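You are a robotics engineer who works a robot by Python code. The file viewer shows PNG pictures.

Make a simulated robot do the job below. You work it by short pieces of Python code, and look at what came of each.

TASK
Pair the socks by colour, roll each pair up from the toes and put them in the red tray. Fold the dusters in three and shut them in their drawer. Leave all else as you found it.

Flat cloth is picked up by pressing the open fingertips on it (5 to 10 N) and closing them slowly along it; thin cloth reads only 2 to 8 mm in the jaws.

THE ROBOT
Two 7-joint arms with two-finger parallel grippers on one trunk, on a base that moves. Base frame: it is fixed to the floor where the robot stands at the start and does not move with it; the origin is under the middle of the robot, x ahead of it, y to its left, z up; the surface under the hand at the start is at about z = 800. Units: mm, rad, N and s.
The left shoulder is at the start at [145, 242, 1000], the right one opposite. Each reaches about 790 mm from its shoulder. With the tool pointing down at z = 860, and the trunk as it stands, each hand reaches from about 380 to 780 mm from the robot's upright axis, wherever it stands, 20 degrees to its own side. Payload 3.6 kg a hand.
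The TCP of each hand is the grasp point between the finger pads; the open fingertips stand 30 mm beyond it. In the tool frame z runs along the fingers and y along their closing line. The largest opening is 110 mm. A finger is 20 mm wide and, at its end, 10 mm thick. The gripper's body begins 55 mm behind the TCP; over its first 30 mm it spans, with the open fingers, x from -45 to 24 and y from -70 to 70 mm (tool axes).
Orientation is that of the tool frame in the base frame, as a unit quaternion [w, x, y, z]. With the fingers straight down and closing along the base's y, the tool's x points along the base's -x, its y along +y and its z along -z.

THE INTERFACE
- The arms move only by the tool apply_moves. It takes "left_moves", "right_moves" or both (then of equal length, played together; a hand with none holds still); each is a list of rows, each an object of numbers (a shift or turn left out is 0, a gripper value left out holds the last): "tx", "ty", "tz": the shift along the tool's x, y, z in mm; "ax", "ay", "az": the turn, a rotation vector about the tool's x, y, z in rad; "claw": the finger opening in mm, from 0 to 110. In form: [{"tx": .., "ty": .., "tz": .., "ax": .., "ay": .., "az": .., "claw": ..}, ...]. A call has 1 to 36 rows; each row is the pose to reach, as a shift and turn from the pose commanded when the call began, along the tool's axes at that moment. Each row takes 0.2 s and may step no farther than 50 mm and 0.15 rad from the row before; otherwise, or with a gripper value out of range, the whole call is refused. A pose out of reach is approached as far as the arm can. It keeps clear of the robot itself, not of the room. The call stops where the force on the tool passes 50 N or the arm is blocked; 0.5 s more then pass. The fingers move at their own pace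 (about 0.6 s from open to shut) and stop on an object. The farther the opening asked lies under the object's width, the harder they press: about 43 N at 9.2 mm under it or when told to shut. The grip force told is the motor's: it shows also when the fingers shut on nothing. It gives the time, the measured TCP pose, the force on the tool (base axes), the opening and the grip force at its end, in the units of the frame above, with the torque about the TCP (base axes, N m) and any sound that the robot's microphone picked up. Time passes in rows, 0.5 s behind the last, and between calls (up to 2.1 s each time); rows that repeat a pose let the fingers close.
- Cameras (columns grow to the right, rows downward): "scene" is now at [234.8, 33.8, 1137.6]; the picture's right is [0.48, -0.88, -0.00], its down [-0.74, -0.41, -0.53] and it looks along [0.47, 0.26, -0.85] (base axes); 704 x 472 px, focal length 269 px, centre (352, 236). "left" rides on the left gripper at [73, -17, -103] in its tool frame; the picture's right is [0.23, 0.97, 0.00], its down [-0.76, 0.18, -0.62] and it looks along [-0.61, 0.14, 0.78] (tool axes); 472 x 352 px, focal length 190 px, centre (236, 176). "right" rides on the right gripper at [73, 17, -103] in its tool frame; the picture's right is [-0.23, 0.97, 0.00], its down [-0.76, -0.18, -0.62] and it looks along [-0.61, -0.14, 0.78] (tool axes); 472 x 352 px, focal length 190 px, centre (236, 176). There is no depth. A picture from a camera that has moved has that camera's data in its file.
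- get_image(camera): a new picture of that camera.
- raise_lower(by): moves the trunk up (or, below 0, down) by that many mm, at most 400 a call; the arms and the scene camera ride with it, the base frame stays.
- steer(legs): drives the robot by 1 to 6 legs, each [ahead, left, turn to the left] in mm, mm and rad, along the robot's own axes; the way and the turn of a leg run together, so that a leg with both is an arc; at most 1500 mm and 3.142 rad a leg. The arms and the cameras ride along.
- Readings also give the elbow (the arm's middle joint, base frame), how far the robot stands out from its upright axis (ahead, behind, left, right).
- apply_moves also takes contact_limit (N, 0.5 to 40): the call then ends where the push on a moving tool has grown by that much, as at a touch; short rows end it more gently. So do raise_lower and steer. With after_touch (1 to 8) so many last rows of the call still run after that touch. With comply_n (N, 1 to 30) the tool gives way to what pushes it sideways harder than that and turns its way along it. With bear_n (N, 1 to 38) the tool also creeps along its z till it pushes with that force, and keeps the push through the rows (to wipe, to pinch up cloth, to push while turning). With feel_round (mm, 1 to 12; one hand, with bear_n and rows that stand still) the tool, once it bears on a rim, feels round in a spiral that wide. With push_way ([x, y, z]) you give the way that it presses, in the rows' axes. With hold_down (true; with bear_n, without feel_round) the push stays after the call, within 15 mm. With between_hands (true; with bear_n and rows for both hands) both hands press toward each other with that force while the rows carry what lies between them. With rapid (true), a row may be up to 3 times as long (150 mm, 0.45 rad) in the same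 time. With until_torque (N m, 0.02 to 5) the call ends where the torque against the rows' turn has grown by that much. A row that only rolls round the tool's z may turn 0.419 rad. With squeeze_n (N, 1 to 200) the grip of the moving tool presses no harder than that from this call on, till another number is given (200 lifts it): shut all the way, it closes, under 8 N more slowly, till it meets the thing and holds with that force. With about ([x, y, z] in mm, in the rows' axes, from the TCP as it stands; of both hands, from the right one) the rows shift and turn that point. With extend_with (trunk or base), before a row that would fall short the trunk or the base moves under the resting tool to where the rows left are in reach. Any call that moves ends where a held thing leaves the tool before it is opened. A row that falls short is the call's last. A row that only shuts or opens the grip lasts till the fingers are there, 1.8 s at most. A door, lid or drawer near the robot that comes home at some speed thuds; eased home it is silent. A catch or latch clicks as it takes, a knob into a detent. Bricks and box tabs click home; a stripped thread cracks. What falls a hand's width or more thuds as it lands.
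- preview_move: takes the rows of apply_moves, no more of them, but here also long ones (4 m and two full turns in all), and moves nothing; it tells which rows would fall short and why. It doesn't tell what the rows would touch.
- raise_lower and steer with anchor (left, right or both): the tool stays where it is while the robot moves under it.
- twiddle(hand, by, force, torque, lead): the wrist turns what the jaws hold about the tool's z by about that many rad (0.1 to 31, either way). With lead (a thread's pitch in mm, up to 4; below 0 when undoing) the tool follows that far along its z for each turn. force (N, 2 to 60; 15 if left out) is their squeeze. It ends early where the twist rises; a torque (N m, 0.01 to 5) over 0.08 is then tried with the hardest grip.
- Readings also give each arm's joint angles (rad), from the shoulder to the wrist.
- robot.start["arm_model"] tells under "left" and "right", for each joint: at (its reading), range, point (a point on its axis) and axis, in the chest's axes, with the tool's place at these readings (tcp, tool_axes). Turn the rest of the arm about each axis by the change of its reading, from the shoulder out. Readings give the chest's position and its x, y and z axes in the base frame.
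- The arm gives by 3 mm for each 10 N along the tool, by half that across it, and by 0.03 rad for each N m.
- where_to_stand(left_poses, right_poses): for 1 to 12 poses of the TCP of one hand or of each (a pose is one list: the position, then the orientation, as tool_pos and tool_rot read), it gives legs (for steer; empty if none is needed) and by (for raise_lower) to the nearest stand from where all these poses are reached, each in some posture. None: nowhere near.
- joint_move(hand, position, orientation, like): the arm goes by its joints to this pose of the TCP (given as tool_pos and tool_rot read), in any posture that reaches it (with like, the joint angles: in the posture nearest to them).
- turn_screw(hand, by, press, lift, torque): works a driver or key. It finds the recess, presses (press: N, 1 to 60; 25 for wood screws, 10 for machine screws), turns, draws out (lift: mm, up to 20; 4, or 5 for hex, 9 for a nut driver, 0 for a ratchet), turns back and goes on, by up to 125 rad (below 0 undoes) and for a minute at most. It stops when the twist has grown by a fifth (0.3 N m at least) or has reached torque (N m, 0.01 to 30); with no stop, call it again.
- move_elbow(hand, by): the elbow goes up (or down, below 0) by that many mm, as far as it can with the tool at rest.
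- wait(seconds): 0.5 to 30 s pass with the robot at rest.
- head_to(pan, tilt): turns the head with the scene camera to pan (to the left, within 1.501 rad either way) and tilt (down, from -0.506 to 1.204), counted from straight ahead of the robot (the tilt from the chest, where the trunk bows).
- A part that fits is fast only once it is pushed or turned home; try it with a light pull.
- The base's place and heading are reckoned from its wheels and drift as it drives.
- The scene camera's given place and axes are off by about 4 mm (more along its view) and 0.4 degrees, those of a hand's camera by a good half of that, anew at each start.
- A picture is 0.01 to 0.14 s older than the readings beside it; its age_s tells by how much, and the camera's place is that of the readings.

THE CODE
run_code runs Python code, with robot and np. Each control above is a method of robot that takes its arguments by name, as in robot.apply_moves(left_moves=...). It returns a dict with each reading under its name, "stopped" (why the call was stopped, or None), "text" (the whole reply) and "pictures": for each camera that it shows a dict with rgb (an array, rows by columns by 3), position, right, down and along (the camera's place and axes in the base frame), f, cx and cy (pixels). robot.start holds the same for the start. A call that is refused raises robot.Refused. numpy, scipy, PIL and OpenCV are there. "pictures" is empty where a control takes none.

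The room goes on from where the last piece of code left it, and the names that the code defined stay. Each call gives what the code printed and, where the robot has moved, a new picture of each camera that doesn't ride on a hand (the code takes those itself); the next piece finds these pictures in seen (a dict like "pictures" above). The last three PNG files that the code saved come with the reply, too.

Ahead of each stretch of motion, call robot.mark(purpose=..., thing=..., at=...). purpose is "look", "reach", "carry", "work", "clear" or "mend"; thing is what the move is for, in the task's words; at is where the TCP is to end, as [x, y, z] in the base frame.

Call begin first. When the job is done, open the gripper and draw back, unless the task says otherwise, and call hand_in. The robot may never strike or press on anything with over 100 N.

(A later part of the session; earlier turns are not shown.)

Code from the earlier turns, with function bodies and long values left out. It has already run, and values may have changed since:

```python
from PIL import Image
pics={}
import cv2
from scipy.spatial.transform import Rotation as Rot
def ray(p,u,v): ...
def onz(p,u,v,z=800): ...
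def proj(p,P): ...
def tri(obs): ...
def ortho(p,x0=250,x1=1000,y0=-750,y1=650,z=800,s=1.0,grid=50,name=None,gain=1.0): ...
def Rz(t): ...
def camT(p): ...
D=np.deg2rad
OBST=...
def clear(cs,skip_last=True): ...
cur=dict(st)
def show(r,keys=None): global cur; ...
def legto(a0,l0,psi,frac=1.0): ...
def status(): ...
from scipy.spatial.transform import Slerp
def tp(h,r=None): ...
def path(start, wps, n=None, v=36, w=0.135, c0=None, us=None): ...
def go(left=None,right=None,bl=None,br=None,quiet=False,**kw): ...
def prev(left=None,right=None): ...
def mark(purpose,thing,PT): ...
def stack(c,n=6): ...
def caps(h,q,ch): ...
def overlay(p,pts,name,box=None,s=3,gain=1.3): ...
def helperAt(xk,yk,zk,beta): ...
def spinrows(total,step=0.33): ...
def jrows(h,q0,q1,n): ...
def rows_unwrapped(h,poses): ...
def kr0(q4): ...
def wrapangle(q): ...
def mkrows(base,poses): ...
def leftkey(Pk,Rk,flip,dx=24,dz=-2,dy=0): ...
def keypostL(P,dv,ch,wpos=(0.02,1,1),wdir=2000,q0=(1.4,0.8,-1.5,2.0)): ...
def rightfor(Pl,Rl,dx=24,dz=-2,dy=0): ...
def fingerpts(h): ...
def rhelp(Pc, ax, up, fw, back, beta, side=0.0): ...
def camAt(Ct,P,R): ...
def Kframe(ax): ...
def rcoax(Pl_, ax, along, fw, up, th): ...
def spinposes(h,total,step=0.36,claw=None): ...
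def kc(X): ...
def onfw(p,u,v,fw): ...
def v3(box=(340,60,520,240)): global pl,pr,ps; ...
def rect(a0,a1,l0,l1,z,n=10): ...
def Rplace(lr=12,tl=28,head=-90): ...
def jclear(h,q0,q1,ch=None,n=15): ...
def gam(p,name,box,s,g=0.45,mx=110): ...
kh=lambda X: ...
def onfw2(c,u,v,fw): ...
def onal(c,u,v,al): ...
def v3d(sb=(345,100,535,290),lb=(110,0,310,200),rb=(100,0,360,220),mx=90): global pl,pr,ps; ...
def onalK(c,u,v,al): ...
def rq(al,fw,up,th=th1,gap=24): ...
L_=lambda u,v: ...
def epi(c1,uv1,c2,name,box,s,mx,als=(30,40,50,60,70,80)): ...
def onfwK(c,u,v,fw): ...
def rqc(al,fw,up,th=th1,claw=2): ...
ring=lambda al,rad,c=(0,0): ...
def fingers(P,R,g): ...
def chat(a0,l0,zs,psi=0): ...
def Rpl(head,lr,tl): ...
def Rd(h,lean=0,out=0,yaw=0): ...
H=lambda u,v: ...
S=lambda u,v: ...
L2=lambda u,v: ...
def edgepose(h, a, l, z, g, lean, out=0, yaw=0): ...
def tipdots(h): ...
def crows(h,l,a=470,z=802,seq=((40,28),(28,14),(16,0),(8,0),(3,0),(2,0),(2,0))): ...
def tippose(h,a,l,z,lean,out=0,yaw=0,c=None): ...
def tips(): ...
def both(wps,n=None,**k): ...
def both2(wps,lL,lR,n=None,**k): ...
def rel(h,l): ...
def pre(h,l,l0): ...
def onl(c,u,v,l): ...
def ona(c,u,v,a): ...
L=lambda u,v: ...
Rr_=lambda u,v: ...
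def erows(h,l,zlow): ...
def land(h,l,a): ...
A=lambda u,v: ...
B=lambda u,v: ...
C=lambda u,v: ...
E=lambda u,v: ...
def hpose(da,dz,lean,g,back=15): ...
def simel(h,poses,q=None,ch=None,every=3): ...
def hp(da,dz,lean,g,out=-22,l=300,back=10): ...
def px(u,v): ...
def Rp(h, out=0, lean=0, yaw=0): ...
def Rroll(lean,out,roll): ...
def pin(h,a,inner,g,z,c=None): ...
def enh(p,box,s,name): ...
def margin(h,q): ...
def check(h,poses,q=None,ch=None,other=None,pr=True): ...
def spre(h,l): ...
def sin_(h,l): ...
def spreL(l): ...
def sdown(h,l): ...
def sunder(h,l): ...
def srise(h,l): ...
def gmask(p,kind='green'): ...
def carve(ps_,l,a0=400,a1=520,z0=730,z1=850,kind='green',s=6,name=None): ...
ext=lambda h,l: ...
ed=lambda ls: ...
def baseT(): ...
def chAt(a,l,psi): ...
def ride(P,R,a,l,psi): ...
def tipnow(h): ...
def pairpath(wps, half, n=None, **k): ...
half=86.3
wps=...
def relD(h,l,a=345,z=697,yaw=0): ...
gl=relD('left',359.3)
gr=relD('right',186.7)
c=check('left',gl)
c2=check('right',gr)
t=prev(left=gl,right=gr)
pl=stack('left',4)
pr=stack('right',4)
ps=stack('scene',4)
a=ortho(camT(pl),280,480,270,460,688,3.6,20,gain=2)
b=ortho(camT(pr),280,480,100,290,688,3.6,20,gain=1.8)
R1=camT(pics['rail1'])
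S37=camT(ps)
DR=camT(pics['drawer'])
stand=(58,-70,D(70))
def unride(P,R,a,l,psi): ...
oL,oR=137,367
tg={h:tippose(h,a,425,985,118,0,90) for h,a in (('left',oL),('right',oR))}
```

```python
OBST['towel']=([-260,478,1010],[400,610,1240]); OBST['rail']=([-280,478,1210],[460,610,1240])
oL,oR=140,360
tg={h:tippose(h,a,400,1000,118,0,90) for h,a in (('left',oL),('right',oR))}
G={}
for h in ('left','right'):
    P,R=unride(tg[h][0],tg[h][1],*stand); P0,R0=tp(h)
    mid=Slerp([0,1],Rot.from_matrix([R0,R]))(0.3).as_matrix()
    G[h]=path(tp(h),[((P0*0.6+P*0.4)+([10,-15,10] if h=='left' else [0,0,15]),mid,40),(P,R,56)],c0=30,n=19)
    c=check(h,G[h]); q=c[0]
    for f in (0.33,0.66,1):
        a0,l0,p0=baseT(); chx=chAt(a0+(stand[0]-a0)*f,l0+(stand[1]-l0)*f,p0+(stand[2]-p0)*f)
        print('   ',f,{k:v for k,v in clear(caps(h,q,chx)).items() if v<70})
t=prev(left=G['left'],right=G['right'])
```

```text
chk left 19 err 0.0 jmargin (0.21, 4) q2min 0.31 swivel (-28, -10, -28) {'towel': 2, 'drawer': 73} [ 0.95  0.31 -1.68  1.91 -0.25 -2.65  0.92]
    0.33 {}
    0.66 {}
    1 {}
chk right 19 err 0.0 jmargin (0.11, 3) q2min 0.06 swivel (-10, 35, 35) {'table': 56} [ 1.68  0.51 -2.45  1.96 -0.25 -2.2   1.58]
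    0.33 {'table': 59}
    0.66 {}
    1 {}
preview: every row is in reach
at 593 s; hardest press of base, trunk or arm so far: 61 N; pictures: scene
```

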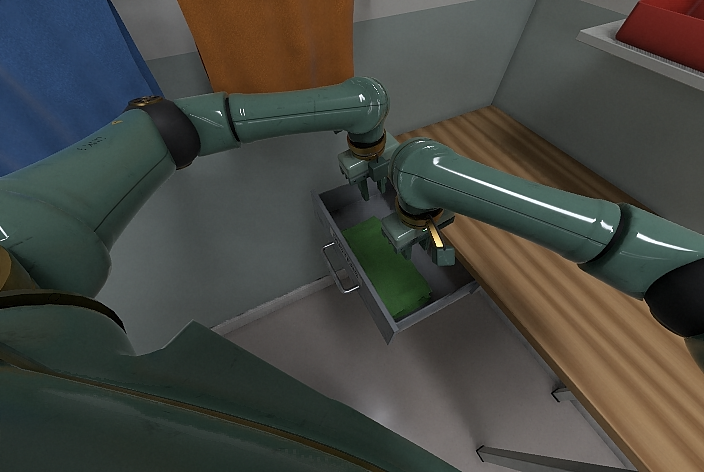

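```python
mark('reach','orange duster',G['left'][-1][0])
r=go(left=G['left'],right=G['right'])
ok=True
for f in (0.33,0.66,1):
    a0,l0,p0=baseT(); chx=chAt(a0+(stand[0]-a0)*f,l0+(stand[1]-l0)*f,p0+(stand[2]-p0)*f)
    cl=[clear(caps(h,np.array(cur[h+'_joint angles']),chx)) for h in ('left','right')]
    print(f,[{k:v for k,v in c_.items() if v<70} for c_ in cl]); ok&=min(min(c_.values()) for c_ in cl)>20
assert ok
pics['oL0']=stack('left',3); pics['oR0']=stack('right',3)
mark('reach','orange duster',tg['left'][0])
r=robot.steer(legs=[legto(*stand)]); show(r); status()
pl=stack('left',4); pr=stack('right',4); ps=stack('scene',4); pics['oL1']=pl; pics['oR1']=pr; pics['oS1']=ps
overlay(pl,[],'hl.png',s=3,gain=1.5); overlay(pr,[],'hr.png',s=3,gain=1.4); overlay(ps,[],'s0.png',s=2,gain=1.4)
```

```text
t 597.1 stopped: None
left T [321.1 208.4 986.2] F [ 1.2 -2.9  0.6] gap 53.9 grip 0.1 q [ 0.89  0.31 -1.62  1.91 -0.41 -2.51  0.8 ] elb [ 55. 296. 921.]
right T [507.   90.1 985.5] F [-0.3  1.8 -0.8] gap 55.7 grip 0.1 q [ 1.58  0.6  -2.31  1.96 -0.44 -2.03  1.41] elb [ 532. -234. 1089.]
["left joints allow a turn about the tool's z of: [4.014, -2.618]", "right joints allow a turn about the tool's z of: [1.92, -4.712]", 'hardest press of base, trunk or arm so far: 61 N', 'stops so far: 1']
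0.33 [{}, {'table': 58}]
0.66 [{}, {}]
1 [{}, {}]
t 599.3 stopped: None
left T [143.  370.9 986.1] F [ 2.4 -1.8  0.5] gap 53.9 grip 0.1 q [ 0.89  0.31 -1.62  1.91 -0.41 -2.51  0.8 ] elb [-129.  301.  921.]
right T [363.3 370.2 985.6] F [-1.2  1.3 -0.9] gap 55.7 grip 0.0 q [ 1.58  0.6  -2.31  1.96 -0.44 -2.03  1.41] elb [ 558.  110. 1089.]
['hardest press of base, trunk or arm so far: 61 N', 'stops so far: 1']
left swivel -32 {'shelf': 565, 'tray': 579, 'brL': 663, 'brR': 748, 'wallL': 198, 'wallB': 789, 'table': 290, 'towel': 78, 'rail': 219, 'drawer': 117, 'handle': 151, 'dsideR': 142, 'dsideL': 223}
right swivel 26 {'shelf': 129, 'tray': 142, 'brL': 282, 'brR': 321, 'wallL': 199, 'wallB': 372, 'table': 91, 'towel': 78, 'rail': 219, 'drawer': 91, 'handle': 157, 'dsideR': 99, 'dsideL': 193}
gap 100 base [ 61. -71.   0.] 1.21
at 599 s; hardest press of base, trunk or arm so far: 61 N; pictures: scene, hl.png, hr.png, s0.png
```

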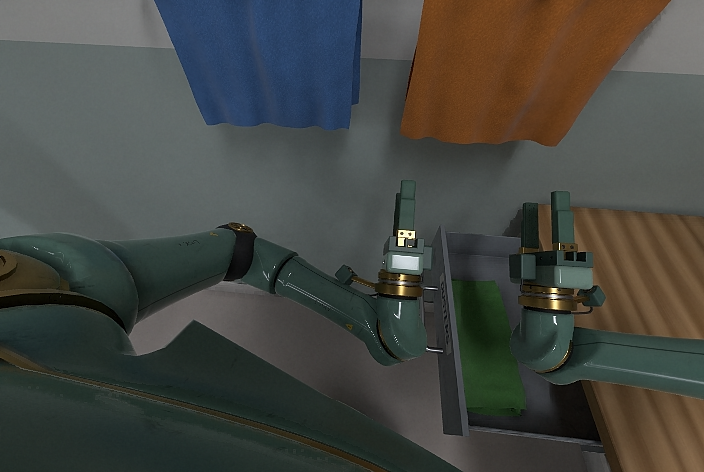

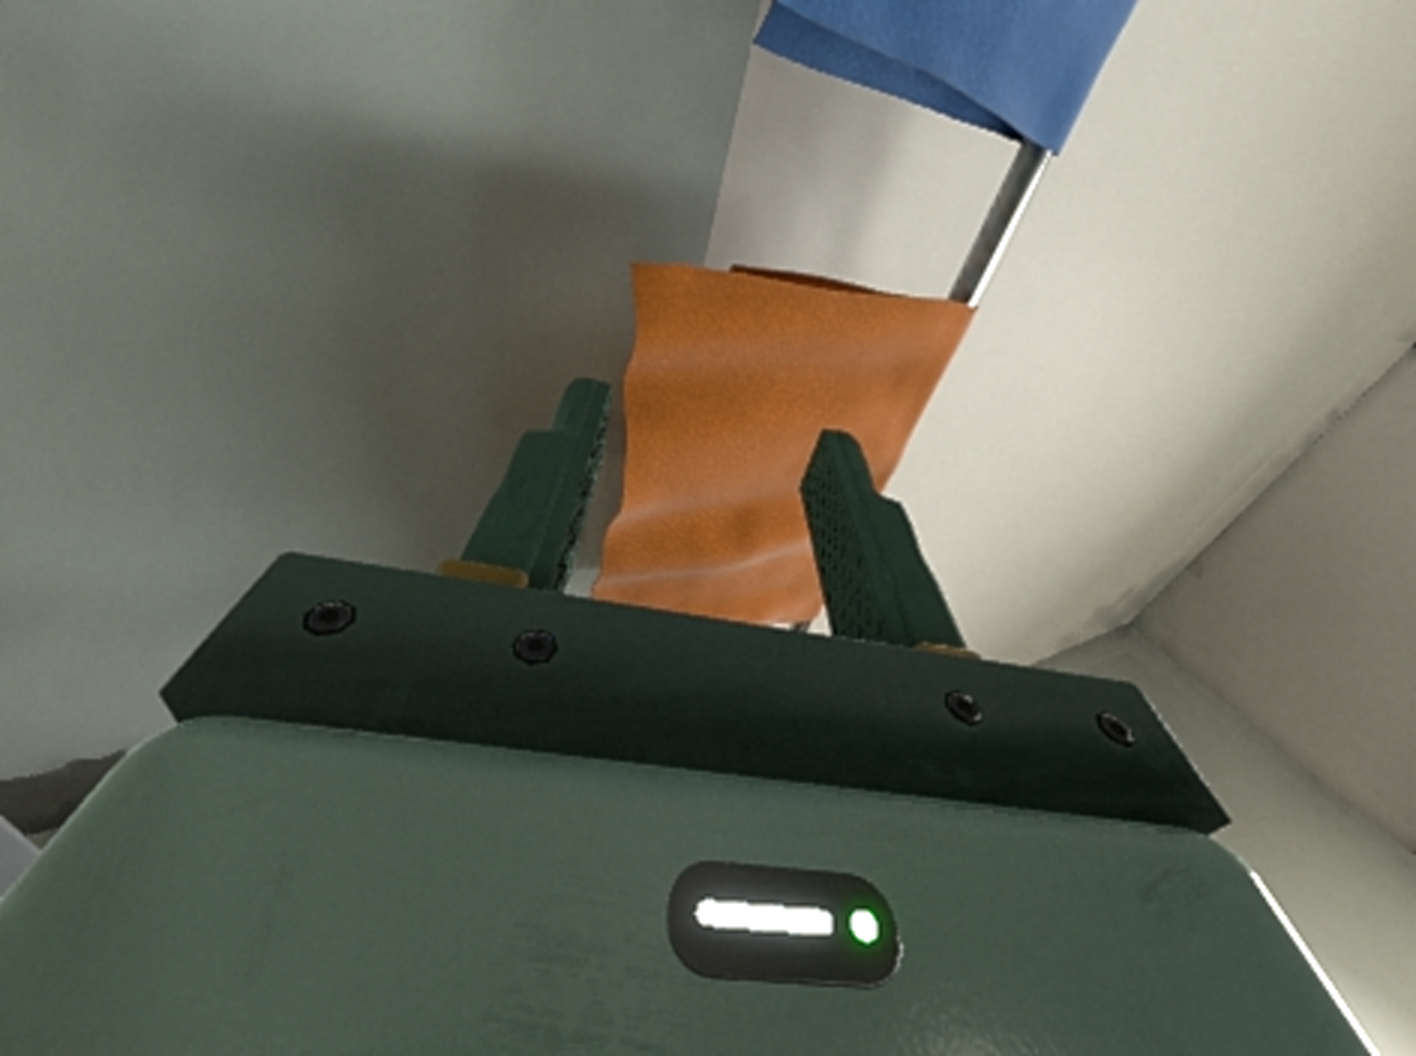

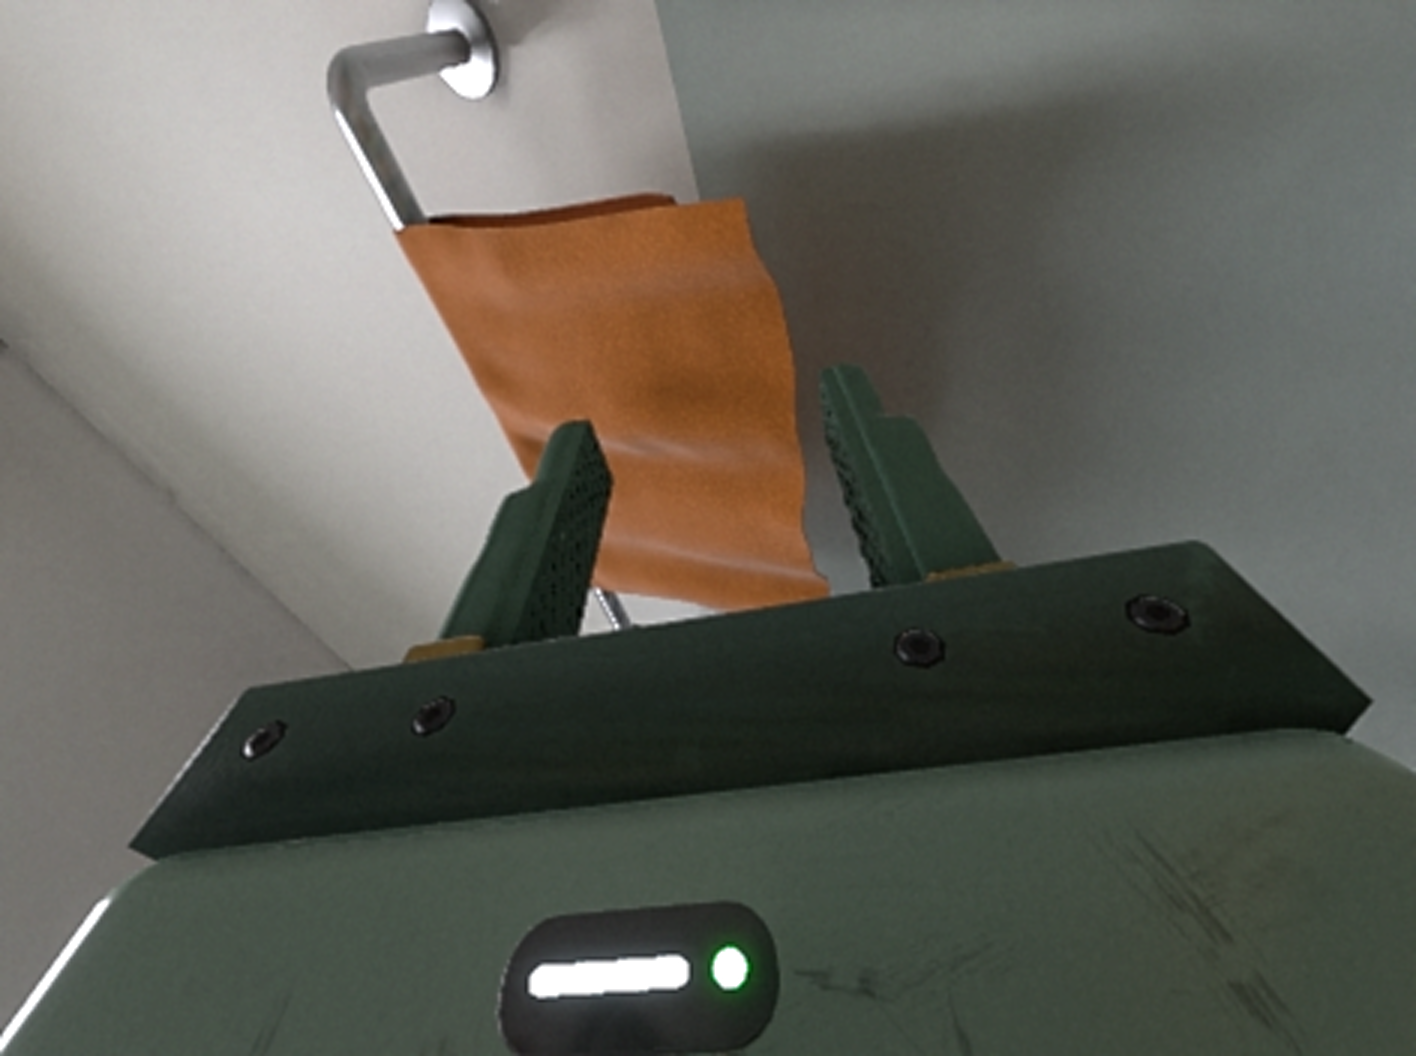

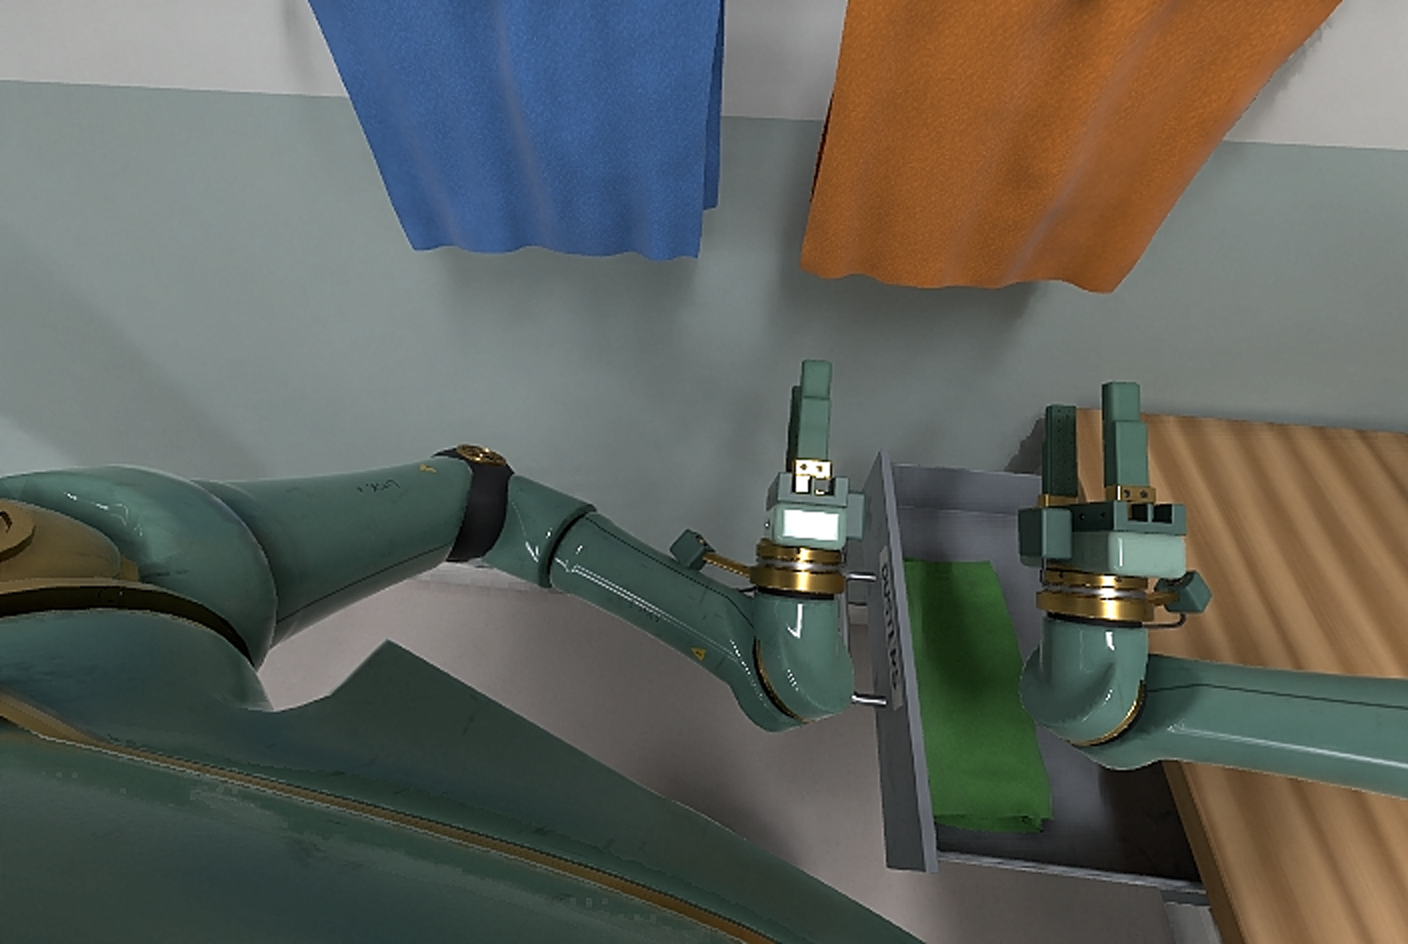

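```python
L_,R_,S_=camT(pl),camT(pr),camT(ps)
print('or L',tri([(L_,632/3,263/3),(S_,801/2,268/2)]))
print('or R',tri([(R_,744/3,199/3),(S_,1112/2,292/2)]))
print('blue back R',tri([(L_,755/3,42/3),(S_,716/2,207/2)]))
print('blue front R',tri([(S_,698/2,257/2),(S37,171,131),(R1,429/2,793/2)]),'L',tri([(S_,415/2,250/2),(R1,68/2,861/2)]))
def onpl(p,u,v,ax,val):
    d=ray(p,u,v); o=np.array(p['position']); return o+d*(val-o[ax])/d[ax]
print('back L',[onpl(L_,732/3,266/3,0,a).round() for a in (120,126,132)],'back R',[onpl(R_,675/3,197/3,0,a).round() for a in (380,386,392)])
def carveR(ps_,a,kind,l0=460,l1=580,z0=980,z1=1100,s=5):
    L,Z=np.meshgrid(np.arange(l0,l1,1/s),np.arange(z1,z0,-1/s)); out=np.zeros(L.shape+(3,),np.uint8)
    for k,p_ in enumerate(ps_):
        m=gmask(p_,kind).astype(np.float32); uv,w=proj(camT(p_),np.stack([np.full_like(L,a),L,Z],-1))
        out[...,k]=(cv2.remap(m,uv[...,0].astype(np.float32)-0.5,uv[...,1].astype(np.float32)-0.5,cv2.INTER_LINEAR)>0.5)*200
    out=out.copy()
    for x in range(l0,l1,10):
        cv2.line(out,((x-l0)*s,0),((x-l0)*s,out.shape[0]),(90,90,90),1); cv2.putText(out,str(x),((x-l0)*s+1,12),0,0.4,(255,255,255),1)
    for z in range(z0,z1,10):
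        cv2.line(out,(0,(z1-z)*s),(out.shape[1],(z1-z)*s),(90,90,90),1); cv2.putText(out,str(z),(1,(z1-z)*s-2),0,0.4,(255,255,255),1)
    return out
Image.fromarray(np.hstack([carveR([pl,ps,pr],140,'orange'),carveR([pr,ps,pl],366,'orange')])).save('c.png')
```

```text
or L (array([ 134.60444369,  508.80915917, 1022.45225504]), [0.48223146653354954, 0.48223146653355603])
or R (array([ 394.9783543 ,  497.02723267, 1025.9599898 ]), [5.722704796038688, 5.722704796038476])
blue back R (array([  58.50777191,  524.17647456, 1064.54900336]), [0.06476429897881916, 0.0647642989788444])
blue front R (array([  46.91738723,  460.28643143, 1059.33433999]), [2.63955480756595, 3.3514290047516537, 4.482340707074169]) L (array([ -99.04580253,  348.56145046, 1130.16549426]), [3.5896583866101537, 3.5896583866099308])
back L [array([ 120.,  466., 1040.]), array([ 126.,  488., 1054.]), array([ 132.,  509., 1069.])] back R [array([ 380.,  653., 1159.]), array([ 386.,  614., 1134.]), array([ 392.,  574., 1108.])]
at 599 s; hardest press of base, trunk or arm so far: 61 N; pictures: c.png
```

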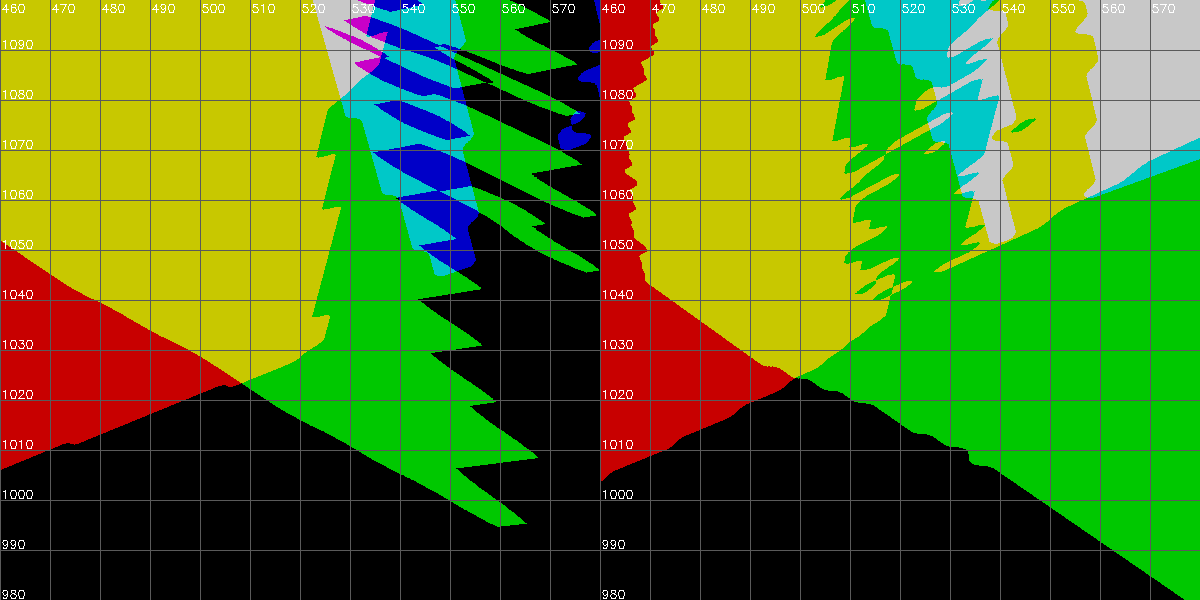

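```python
Image.fromarray(np.hstack([carveR([pl,ps],152,'orange'),carveR([pr,ps],377,'orange')])).save('c.png')
def lowpose(h,P,g,lean,yaw,c=None):
    R=Rd(h,lean,0,yaw); yu=Rz(D(yaw))@[np.cos(D(lean)),0,np.sin(D(lean))]
    return np.asarray(P,float)+yu*g/2-30*R[:,2],R,(g if c is None else c)
oL,oR=152,382; LR=132
E={'left':(oL,504,1023),'right':(oR,498,1025)}
def scoop(h,seq): return [lowpose(h,np.array(E[h])+[0,dl,dz],g,LR,90,c) for dl,dz,g,c in seq]
G={}
for h in ('left','right'):
    G[h]=path(tp(h),[lowpose(h,np.array(E[h])+[0,-40,-20],58,127,90)]+scoop(h,[(14,-13,58,None)]),c0=55,n=6)
    check(h,G[h]+scoop(h,[(16,10,56,None),(-8,20,4,None)]))
t=prev(left=G['left'],right=G['right'])
```

```text
chk left 8 err 0.0 jmargin (0.37, 6) q2min 0.32 swivel (-30, -13, -14) {'towel': -14} [ 1.13  0.36 -1.64  1.63 -0.45 -2.32  0.92]
chk right 8 err 0.0 jmargin (0.27, 3) q2min 0.4 swivel (26, 27, 26) {'table': 70, 'towel': -14} [ 1.57  0.42 -2.19  1.48 -0.5  -1.95  1.63]
preview: every row is in reach
at 599 s; hardest press of base, trunk or arm so far: 61 N; pictures: scene, c.png
```

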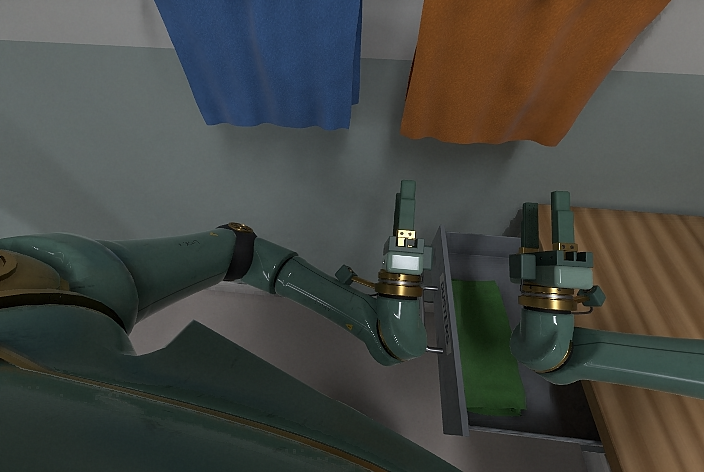

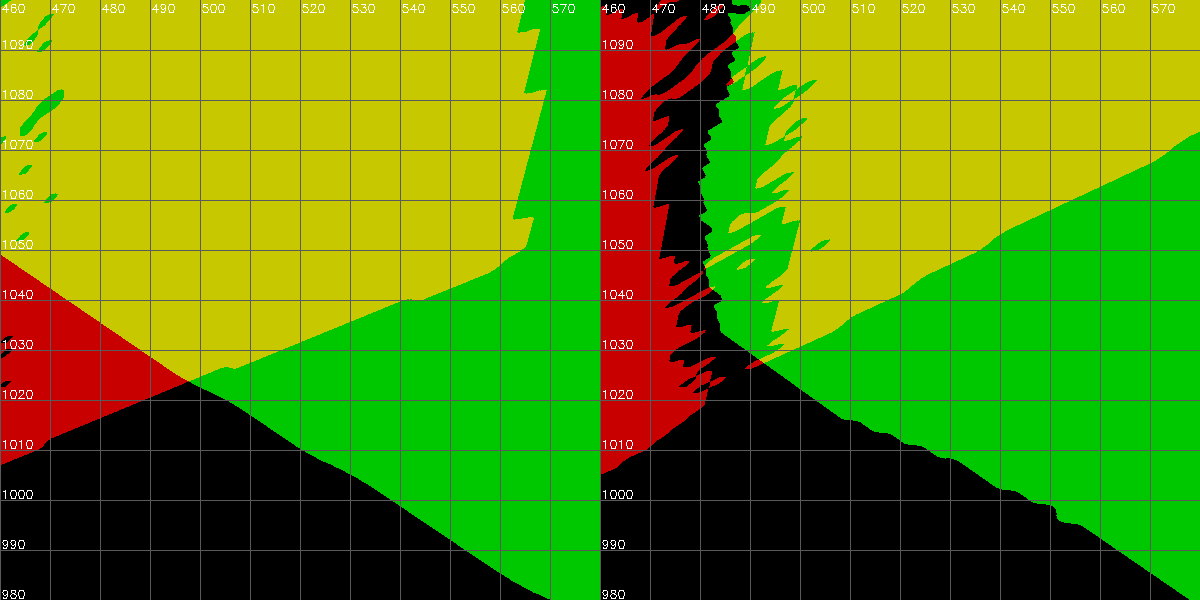

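```python
E={'left':(oL,500,1023),'right':(oR,495,1026)}
for h in ('left','right'):
    G[h]=path(tp(h),[lowpose(h,np.array(E[h])+[0,-40,-20],58,127,90)]+scoop(h,[(16,-11,58,None)]),c0=55,n=6)
t=prev(left=G['left'],right=G['right']); assert 'every row' in t
mark('reach','orange duster',G['left'][-1][0])
r=go(left=G['left'],right=G['right'])
pl=stack('left',4); pr=stack('right',4); ps=stack('scene',4)
overlay(pl,[],'hl.png',box=(150,20,350,220),s=4,gain=1.6); overlay(pr,[],'hr.png',box=(120,20,320,220),s=4,gain=1.5)
Image.fromarray(np.hstack([carveR([pl,ps,pics['oL1']],150,'orange'),carveR([pr,ps,pics['oR1']],382,'orange')])).save('c.png')
```

```text
preview: every row is in reach
t 601.0 stopped: None
left T [ 151.8  473.9 1014. ] F [ 2.4 -2.   0.7] gap 57.0 grip 0.0 q [ 1.1   0.35 -1.62  1.6  -0.5  -2.3   0.93] elb [-125.  345.  971.]
right T [ 382.   468.1 1017.1] F [-1.5  1.  -1.4] gap 58.6 grip 0.1 q [ 1.51  0.43 -2.12  1.45 -0.59 -1.9   1.6 ] elb [ 518.  146. 1072.]
["left joints allow a turn about the tool's z of: [4.363, -2.443]", "right joints allow a turn about the tool's z of: [1.571, -4.887]", 'hardest press of base, trunk or arm so far: 61 N', 'stops so far: 1']
at 601 s; hardest press of base, trunk or arm so far: 61 N; pictures: scene, hl.png, hr.png, c.png
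```

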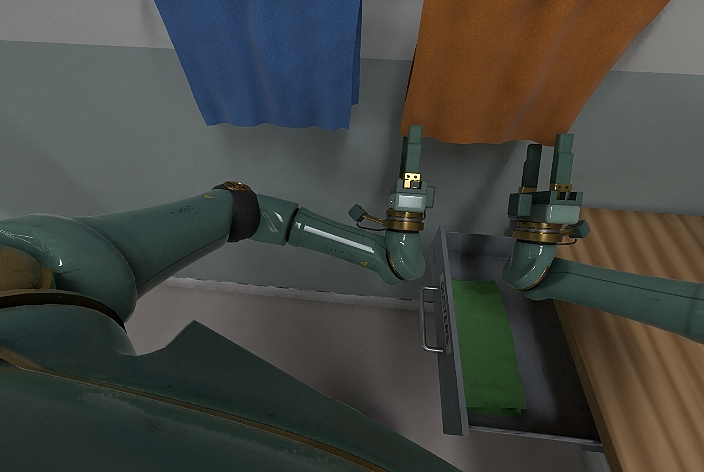

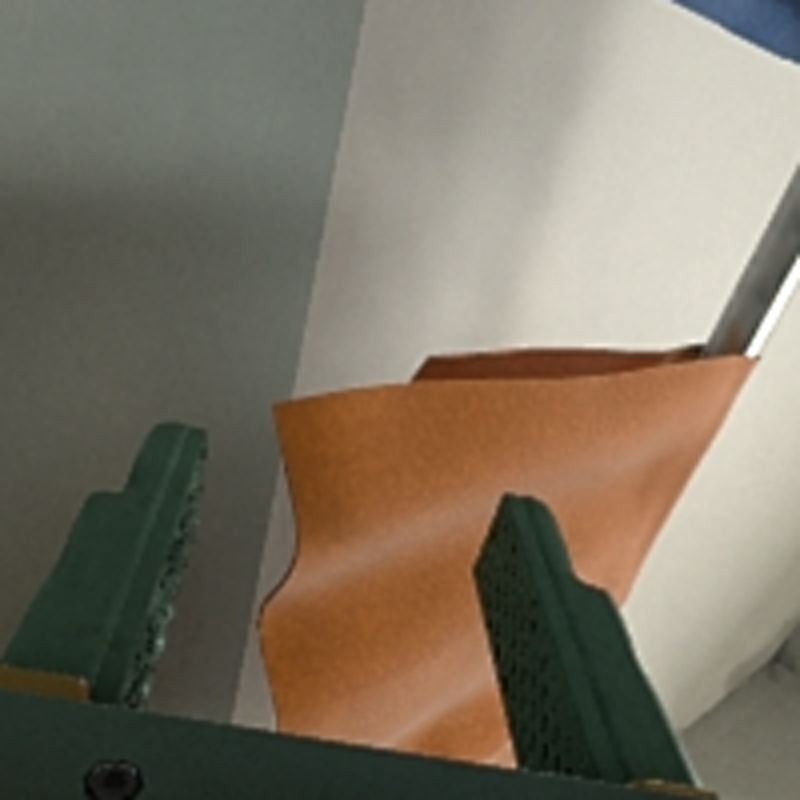

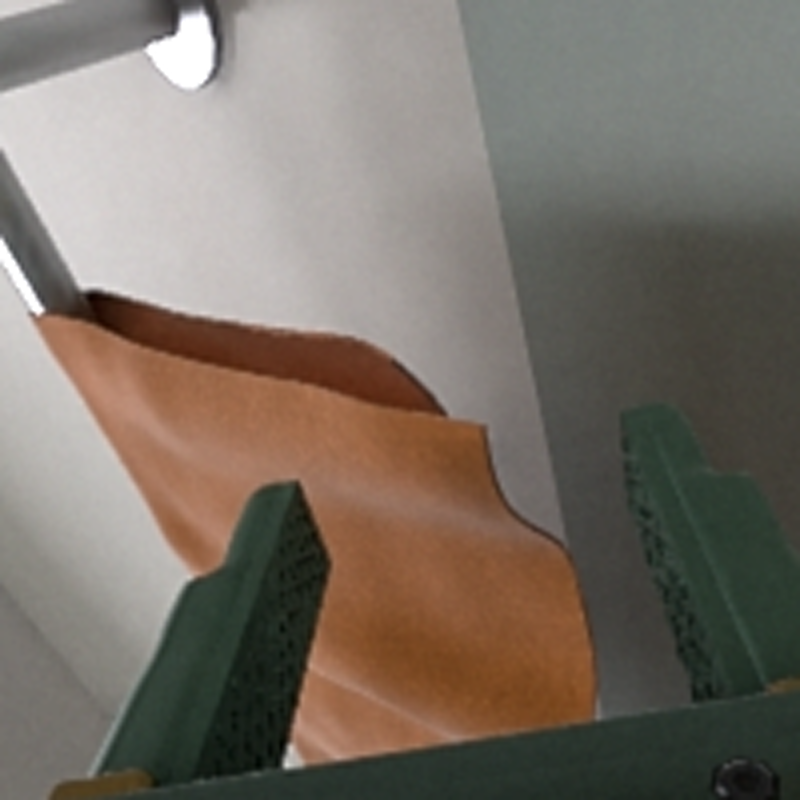

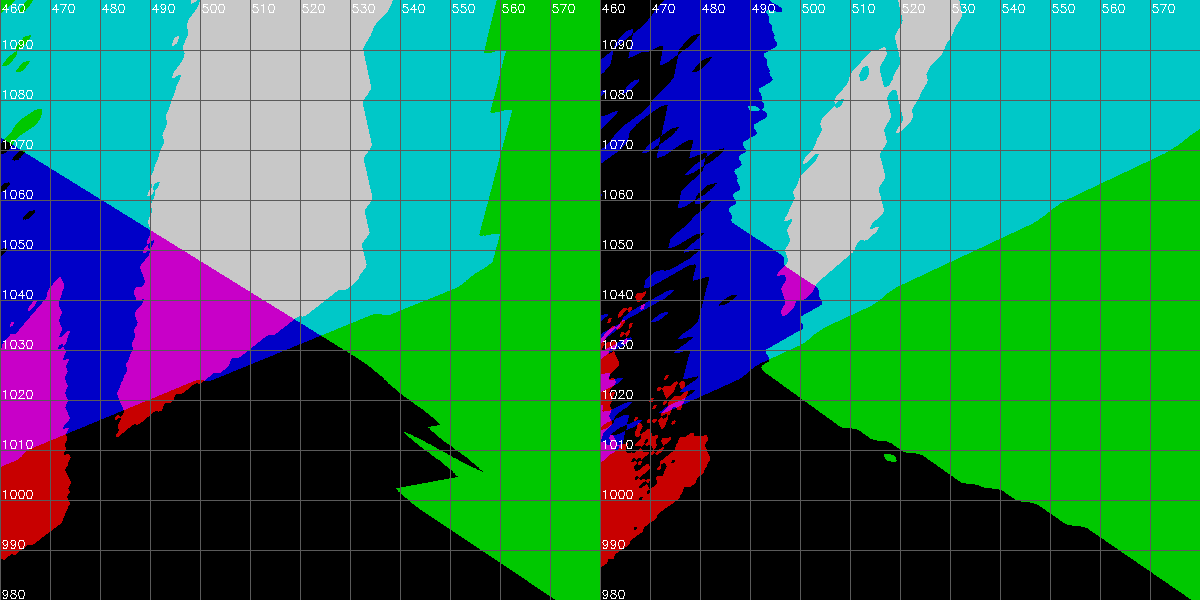

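```python
print(tri([(camT(pl),218.25,121),(L_,632/3,263/3)]),tri([(camT(pl),218.25,121),(L_,632/3,263/3),(S_,801/2,268/2)]))
print(tri([(camT(pr),241.25,126.5),(R_,744/3,199/3)]),tri([(camT(pr),241.25,126.5),(R_,744/3,199/3),(S_,1112/2,292/2)]))
print('back L',tri([(camT(pl),150+428/4,20+358/4),(L_,732/3,266/3)]))
for p_,pts,z in [(pl,[(273,404),(285,460),(297,520),(293,565),(260,615)],1023),(pr,[(485,426),(490,470),(510,510),(560,545),(590,610)],1026)]:
    u0=150 if p_ is pl else 120
    for zz in (z-3,z,z+3): print(zz,[onz(camT(p_),u0+u/4,20+v/4,zz).round()[:2].tolist() for u,v in pts])
```

```text
(array([ 135.12196932,  508.13303333, 1021.97974134]), [0.2603424818989389, 0.26034248189903814]) (array([ 134.90598613,  508.65656853, 1022.34557308]), [0.6875437714499688, 0.14280379987609446, 0.8273866100211954])
(array([ 400.5690096 ,  489.17358841, 1025.83122488]), [0.09377667796601095, 0.09377667796596931]) (array([ 395.64121958,  495.17280857, 1027.53698089]), [3.824164084966763, 4.200886590740191, 7.5222284136448865])
back L (array([ 134.35055688,  517.34201483, 1074.17480183]), [0.05080800079427863, 0.050808000794305246])
1020 [[134.0, 506.0], [142.0, 500.0], [151.0, 494.0], [160.0, 493.0], [177.0, 499.0]]
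1023 [[136.0, 509.0], [144.0, 503.0], [154.0, 497.0], [163.0, 495.0], [181.0, 502.0]]
1026 [[138.0, 513.0], [147.0, 507.0], [156.0, 500.0], [166.0, 498.0], [184.0, 505.0]]
1023 [[402.0, 487.0], [395.0, 485.0], [385.0, 488.0], [370.0, 499.0], [349.0, 505.0]]
1026 [[400.0, 489.0], [392.0, 488.0], [383.0, 491.0], [367.0, 503.0], [345.0, 509.0]]
1029 [[399.0, 492.0], [390.0, 491.0], [380.0, 494.0], [364.0, 506.0], [341.0, 512.0]]
at 601 s; hardest press of base, trunk or arm so far: 61 N; pictures: none, as the robot has not moved
```

```python
E={'left':(oL,497,1022),'right':(oR,492,1026)}
seq=[(17,0,54,None),(14,12,48,44),(6,17,38,32),(-4,20,24,18),(-10,21,12,6),(-12,22,3,0),(-12,22,2,0)]
gl=scoop('left',seq); gr=scoop('right',seq)
t=prev(left=gl,right=gr); assert 'every row' in t
mark('reach','orange duster',gl[-1][0])
r=go(left=gl,right=gr)
pl=stack('left',4); pr=stack('right',4); ps=stack('scene',4)
overlay(pl,[],'hl.png',box=(150,20,350,220),s=4,gain=1.6); overlay(pr,[],'hr.png',box=(120,20,320,220),s=4,gain=1.5); overlay(ps,[],'s0.png',box=(370,40,620,200),s=5,gain=1.4)
```

```text
preview: every row is in reach
t 602.7 stopped: None
left T [ 152.3  462.2 1023.8] F [ 2.4 -1.8  0.4] gap 2.2 grip 43.1 q [ 1.11  0.35 -1.63  1.65 -0.48 -2.34  0.91] elb [-126.  347.  974.]
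right T [ 382.1  457.1 1028. ] F [-1.6  0.8 -0.9] gap 1.9 grip 42.4 q [ 1.53  0.47 -2.11  1.53 -0.6  -1.9   1.55] elb [ 528.  139. 1077.]
["left joints allow a turn about the tool's z of: [4.363, -2.443]", "right joints allow a turn about the tool's z of: [1.745, -4.887]", 'hardest press of base, trunk or arm so far: 61 N', 'stops so far: 1']
at 603 s; hardest press of base, trunk or arm so far: 61 N; pictures: scene, hl.png, hr.png, s0.png
```

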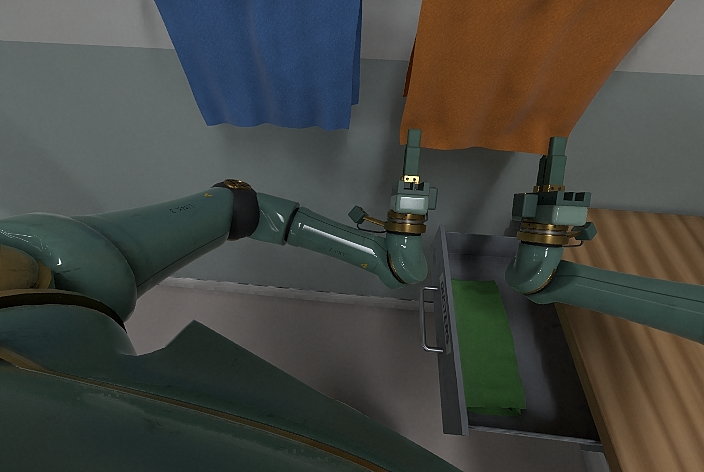

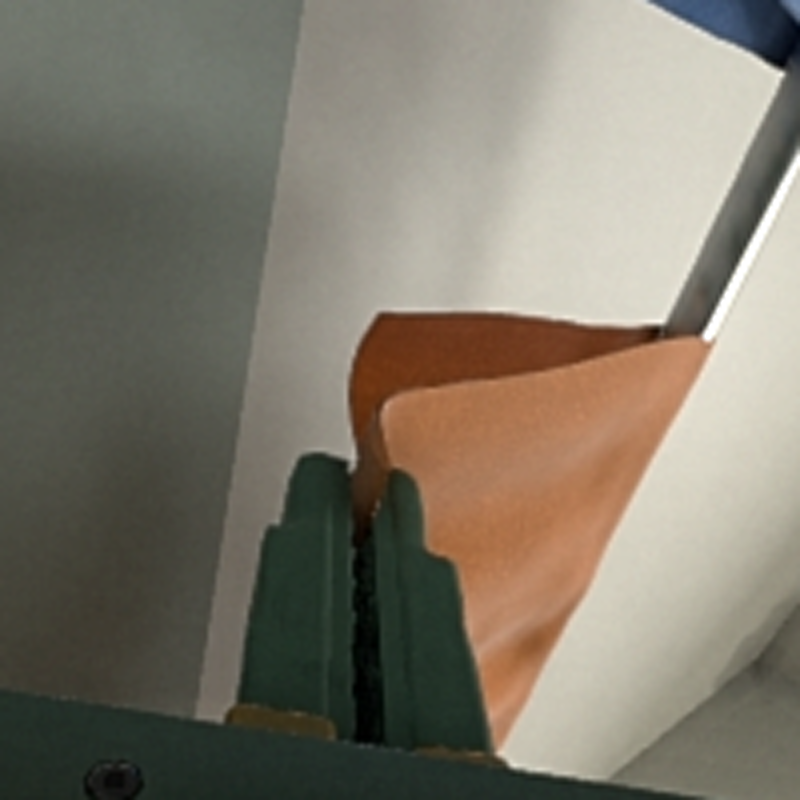

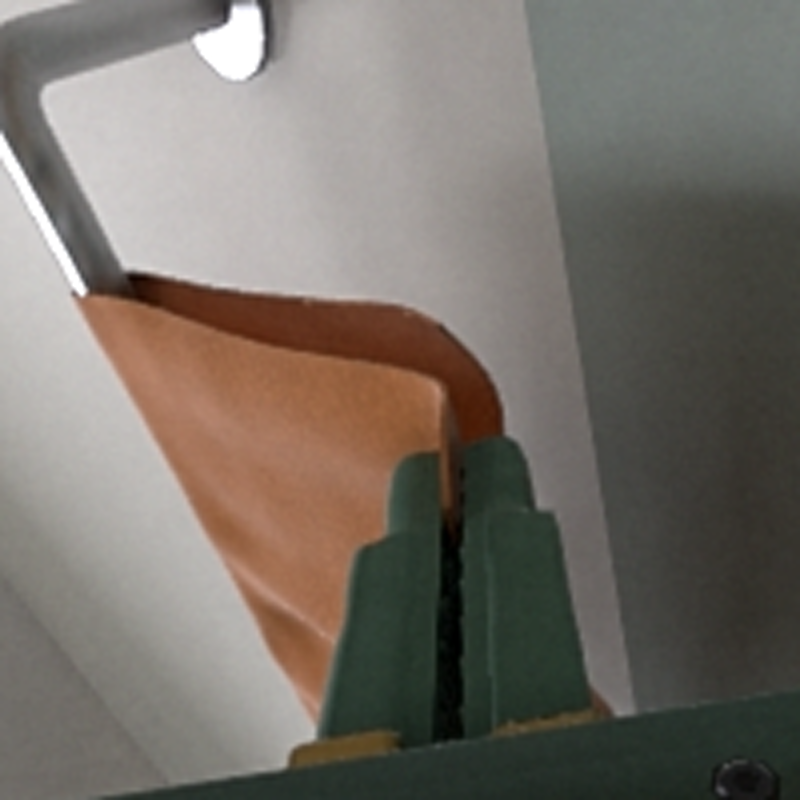

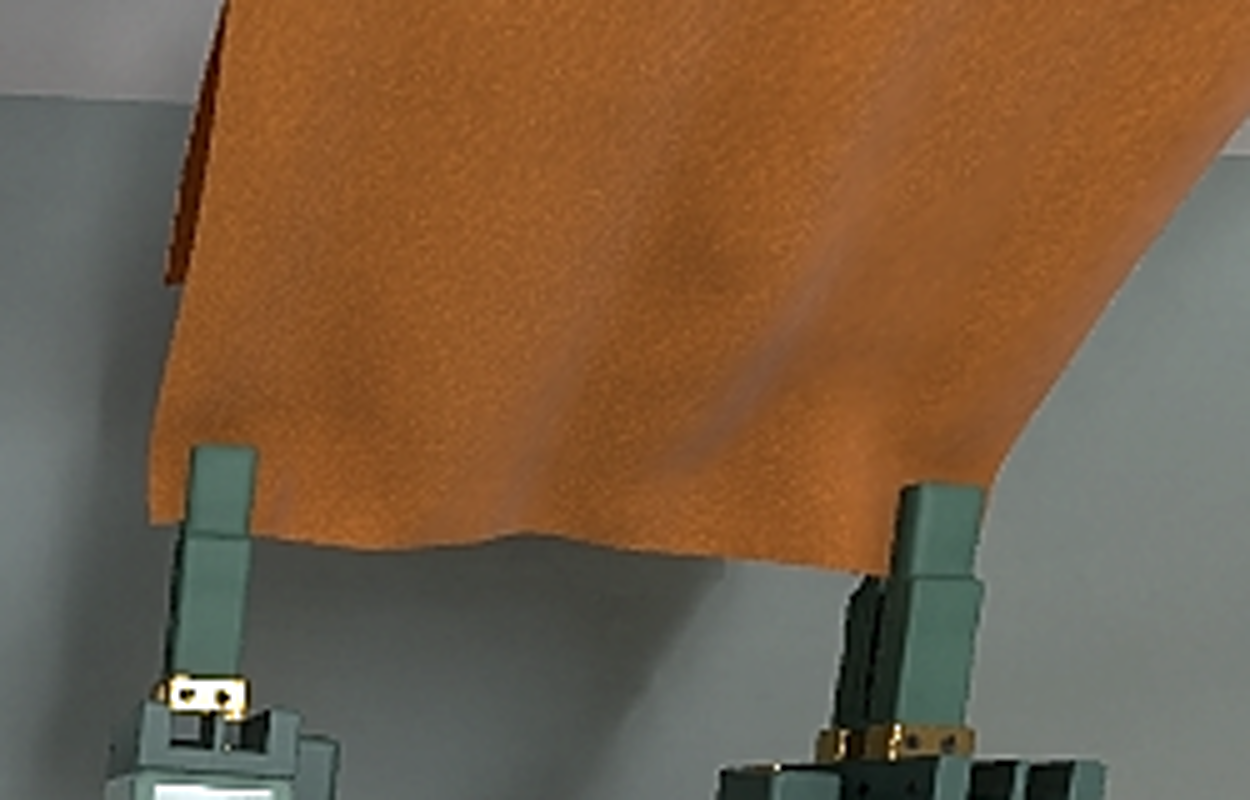

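```python
wps=[(267,455,1078,112,90,116),(265,392,1150,80,89,119),(255,320,1208,46,86,120),(235,262,1225,22,80,120)]
gl,gr=pairpath(wps,120,v=40,w=0.14)
c=check('left',gl); c2=check('right',gr); simel('left',gl,every=4); simel('right',gr,every=4); t=prev(left=gl,right=gr)
```

```text
chk left 17 err 316.3 jmargin (0.03, 4) q2min -0.18 swivel (-74, -15, -74) {'towel': -10} [ 0.94 -0.18 -0.57  2.49  1.16 -2.83  0.37]
chk right 17 err 0.0 jmargin (0.03, 1) q2min 0.49 swivel (22, 30, 28) {'towel': -6} [ 2.94  0.74 -1.97  2.04  2.73 -1.72 -0.07]
0 [ 152.  459. 1030.] elb [-130.  349.  977.] wr [149. 313. 907.] err 0.0 0.0 [ 1.12  0.37 -1.63  1.71 -0.45 -2.33  0.88] {'towel': -10}
4 [ 150.  413. 1086.] elb [-108.  335.  959.] wr [ 150.  229. 1038.] err 0.0 0.0 [ 1.04  0.28 -1.35  2.15 -0.06 -2.47  0.49] {'towel': 31}
8 [ 144.  351. 1173.] elb [ 14. 263. 939.] wr [ 126.  179. 1193.] err 19.8 0.135 [ 0.9  -0.18 -0.89  2.38  0.32 -2.83  0.08] {'towel': 79}
12 [ 131.  299. 1235.] elb [ 13. 269. 943.] wr [  85.  192. 1213.] err 96.2 0.642 [ 0.91 -0.18 -0.75  2.49  0.63 -2.83  0.11] {'towel': 79}
16 [ 115.  272. 1253.] elb [ 13. 280. 953.] wr [  62.  222. 1233.] err 136.5 0.899 [ 0.94 -0.18 -0.57  2.49  1.16 -2.83  0.37] {}
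0 [ 382.  454. 1030.] elb [ 532.  136. 1083.] wr [379. 309. 907.] err 0.0 0.0 [ 1.55  0.49 -2.12  1.57 -0.57 -1.88  1.51] {'table': 87, 'towel': -6}
4 [ 383.  413. 1086.] elb [ 582.   83. 1189.] wr [ 383.  229. 1038.] err 0.0 0.0 [ 1.96  0.73 -2.25  2.15 -0.22 -1.53  1.12] {'towel': 32}
8 [ 383.  346. 1173.] elb [ 571.  -27. 1330.] wr [ 378.  164. 1230.] err 0.0 0.0 [ 2.74  0.84 -2.36  2.44  0.78 -1.    0.54] {}
12 [ 370.  279. 1235.] elb [ 551.  -62. 1362.] wr [ 360.  155. 1378.] err 0.0 0.0 [ 2.93  0.83 -2.06  2.19  2.2  -1.32 -0.18] {}
16 [ 351.  230. 1253.] elb [ 530.  -52. 1382.] wr [ 339.  160. 1429.] err 0.0 0.0 [ 2.94  0.74 -1.97  2.04  2.73 -1.72 -0.07] {}
preview: left hand would fall short: row 9, 10, 11, 12, 13, 14, 15, 16, 17 (row 9: the arm can't take that pose from this posture; short by 12.0 mm and 0.07 rad; another posture of the arm reaches the last pose; with extend_with the robot looks for a place from which the rows are in reach)
at 603 s; hardest press of base, trunk or arm so far: 61 N; pictures: scene
```

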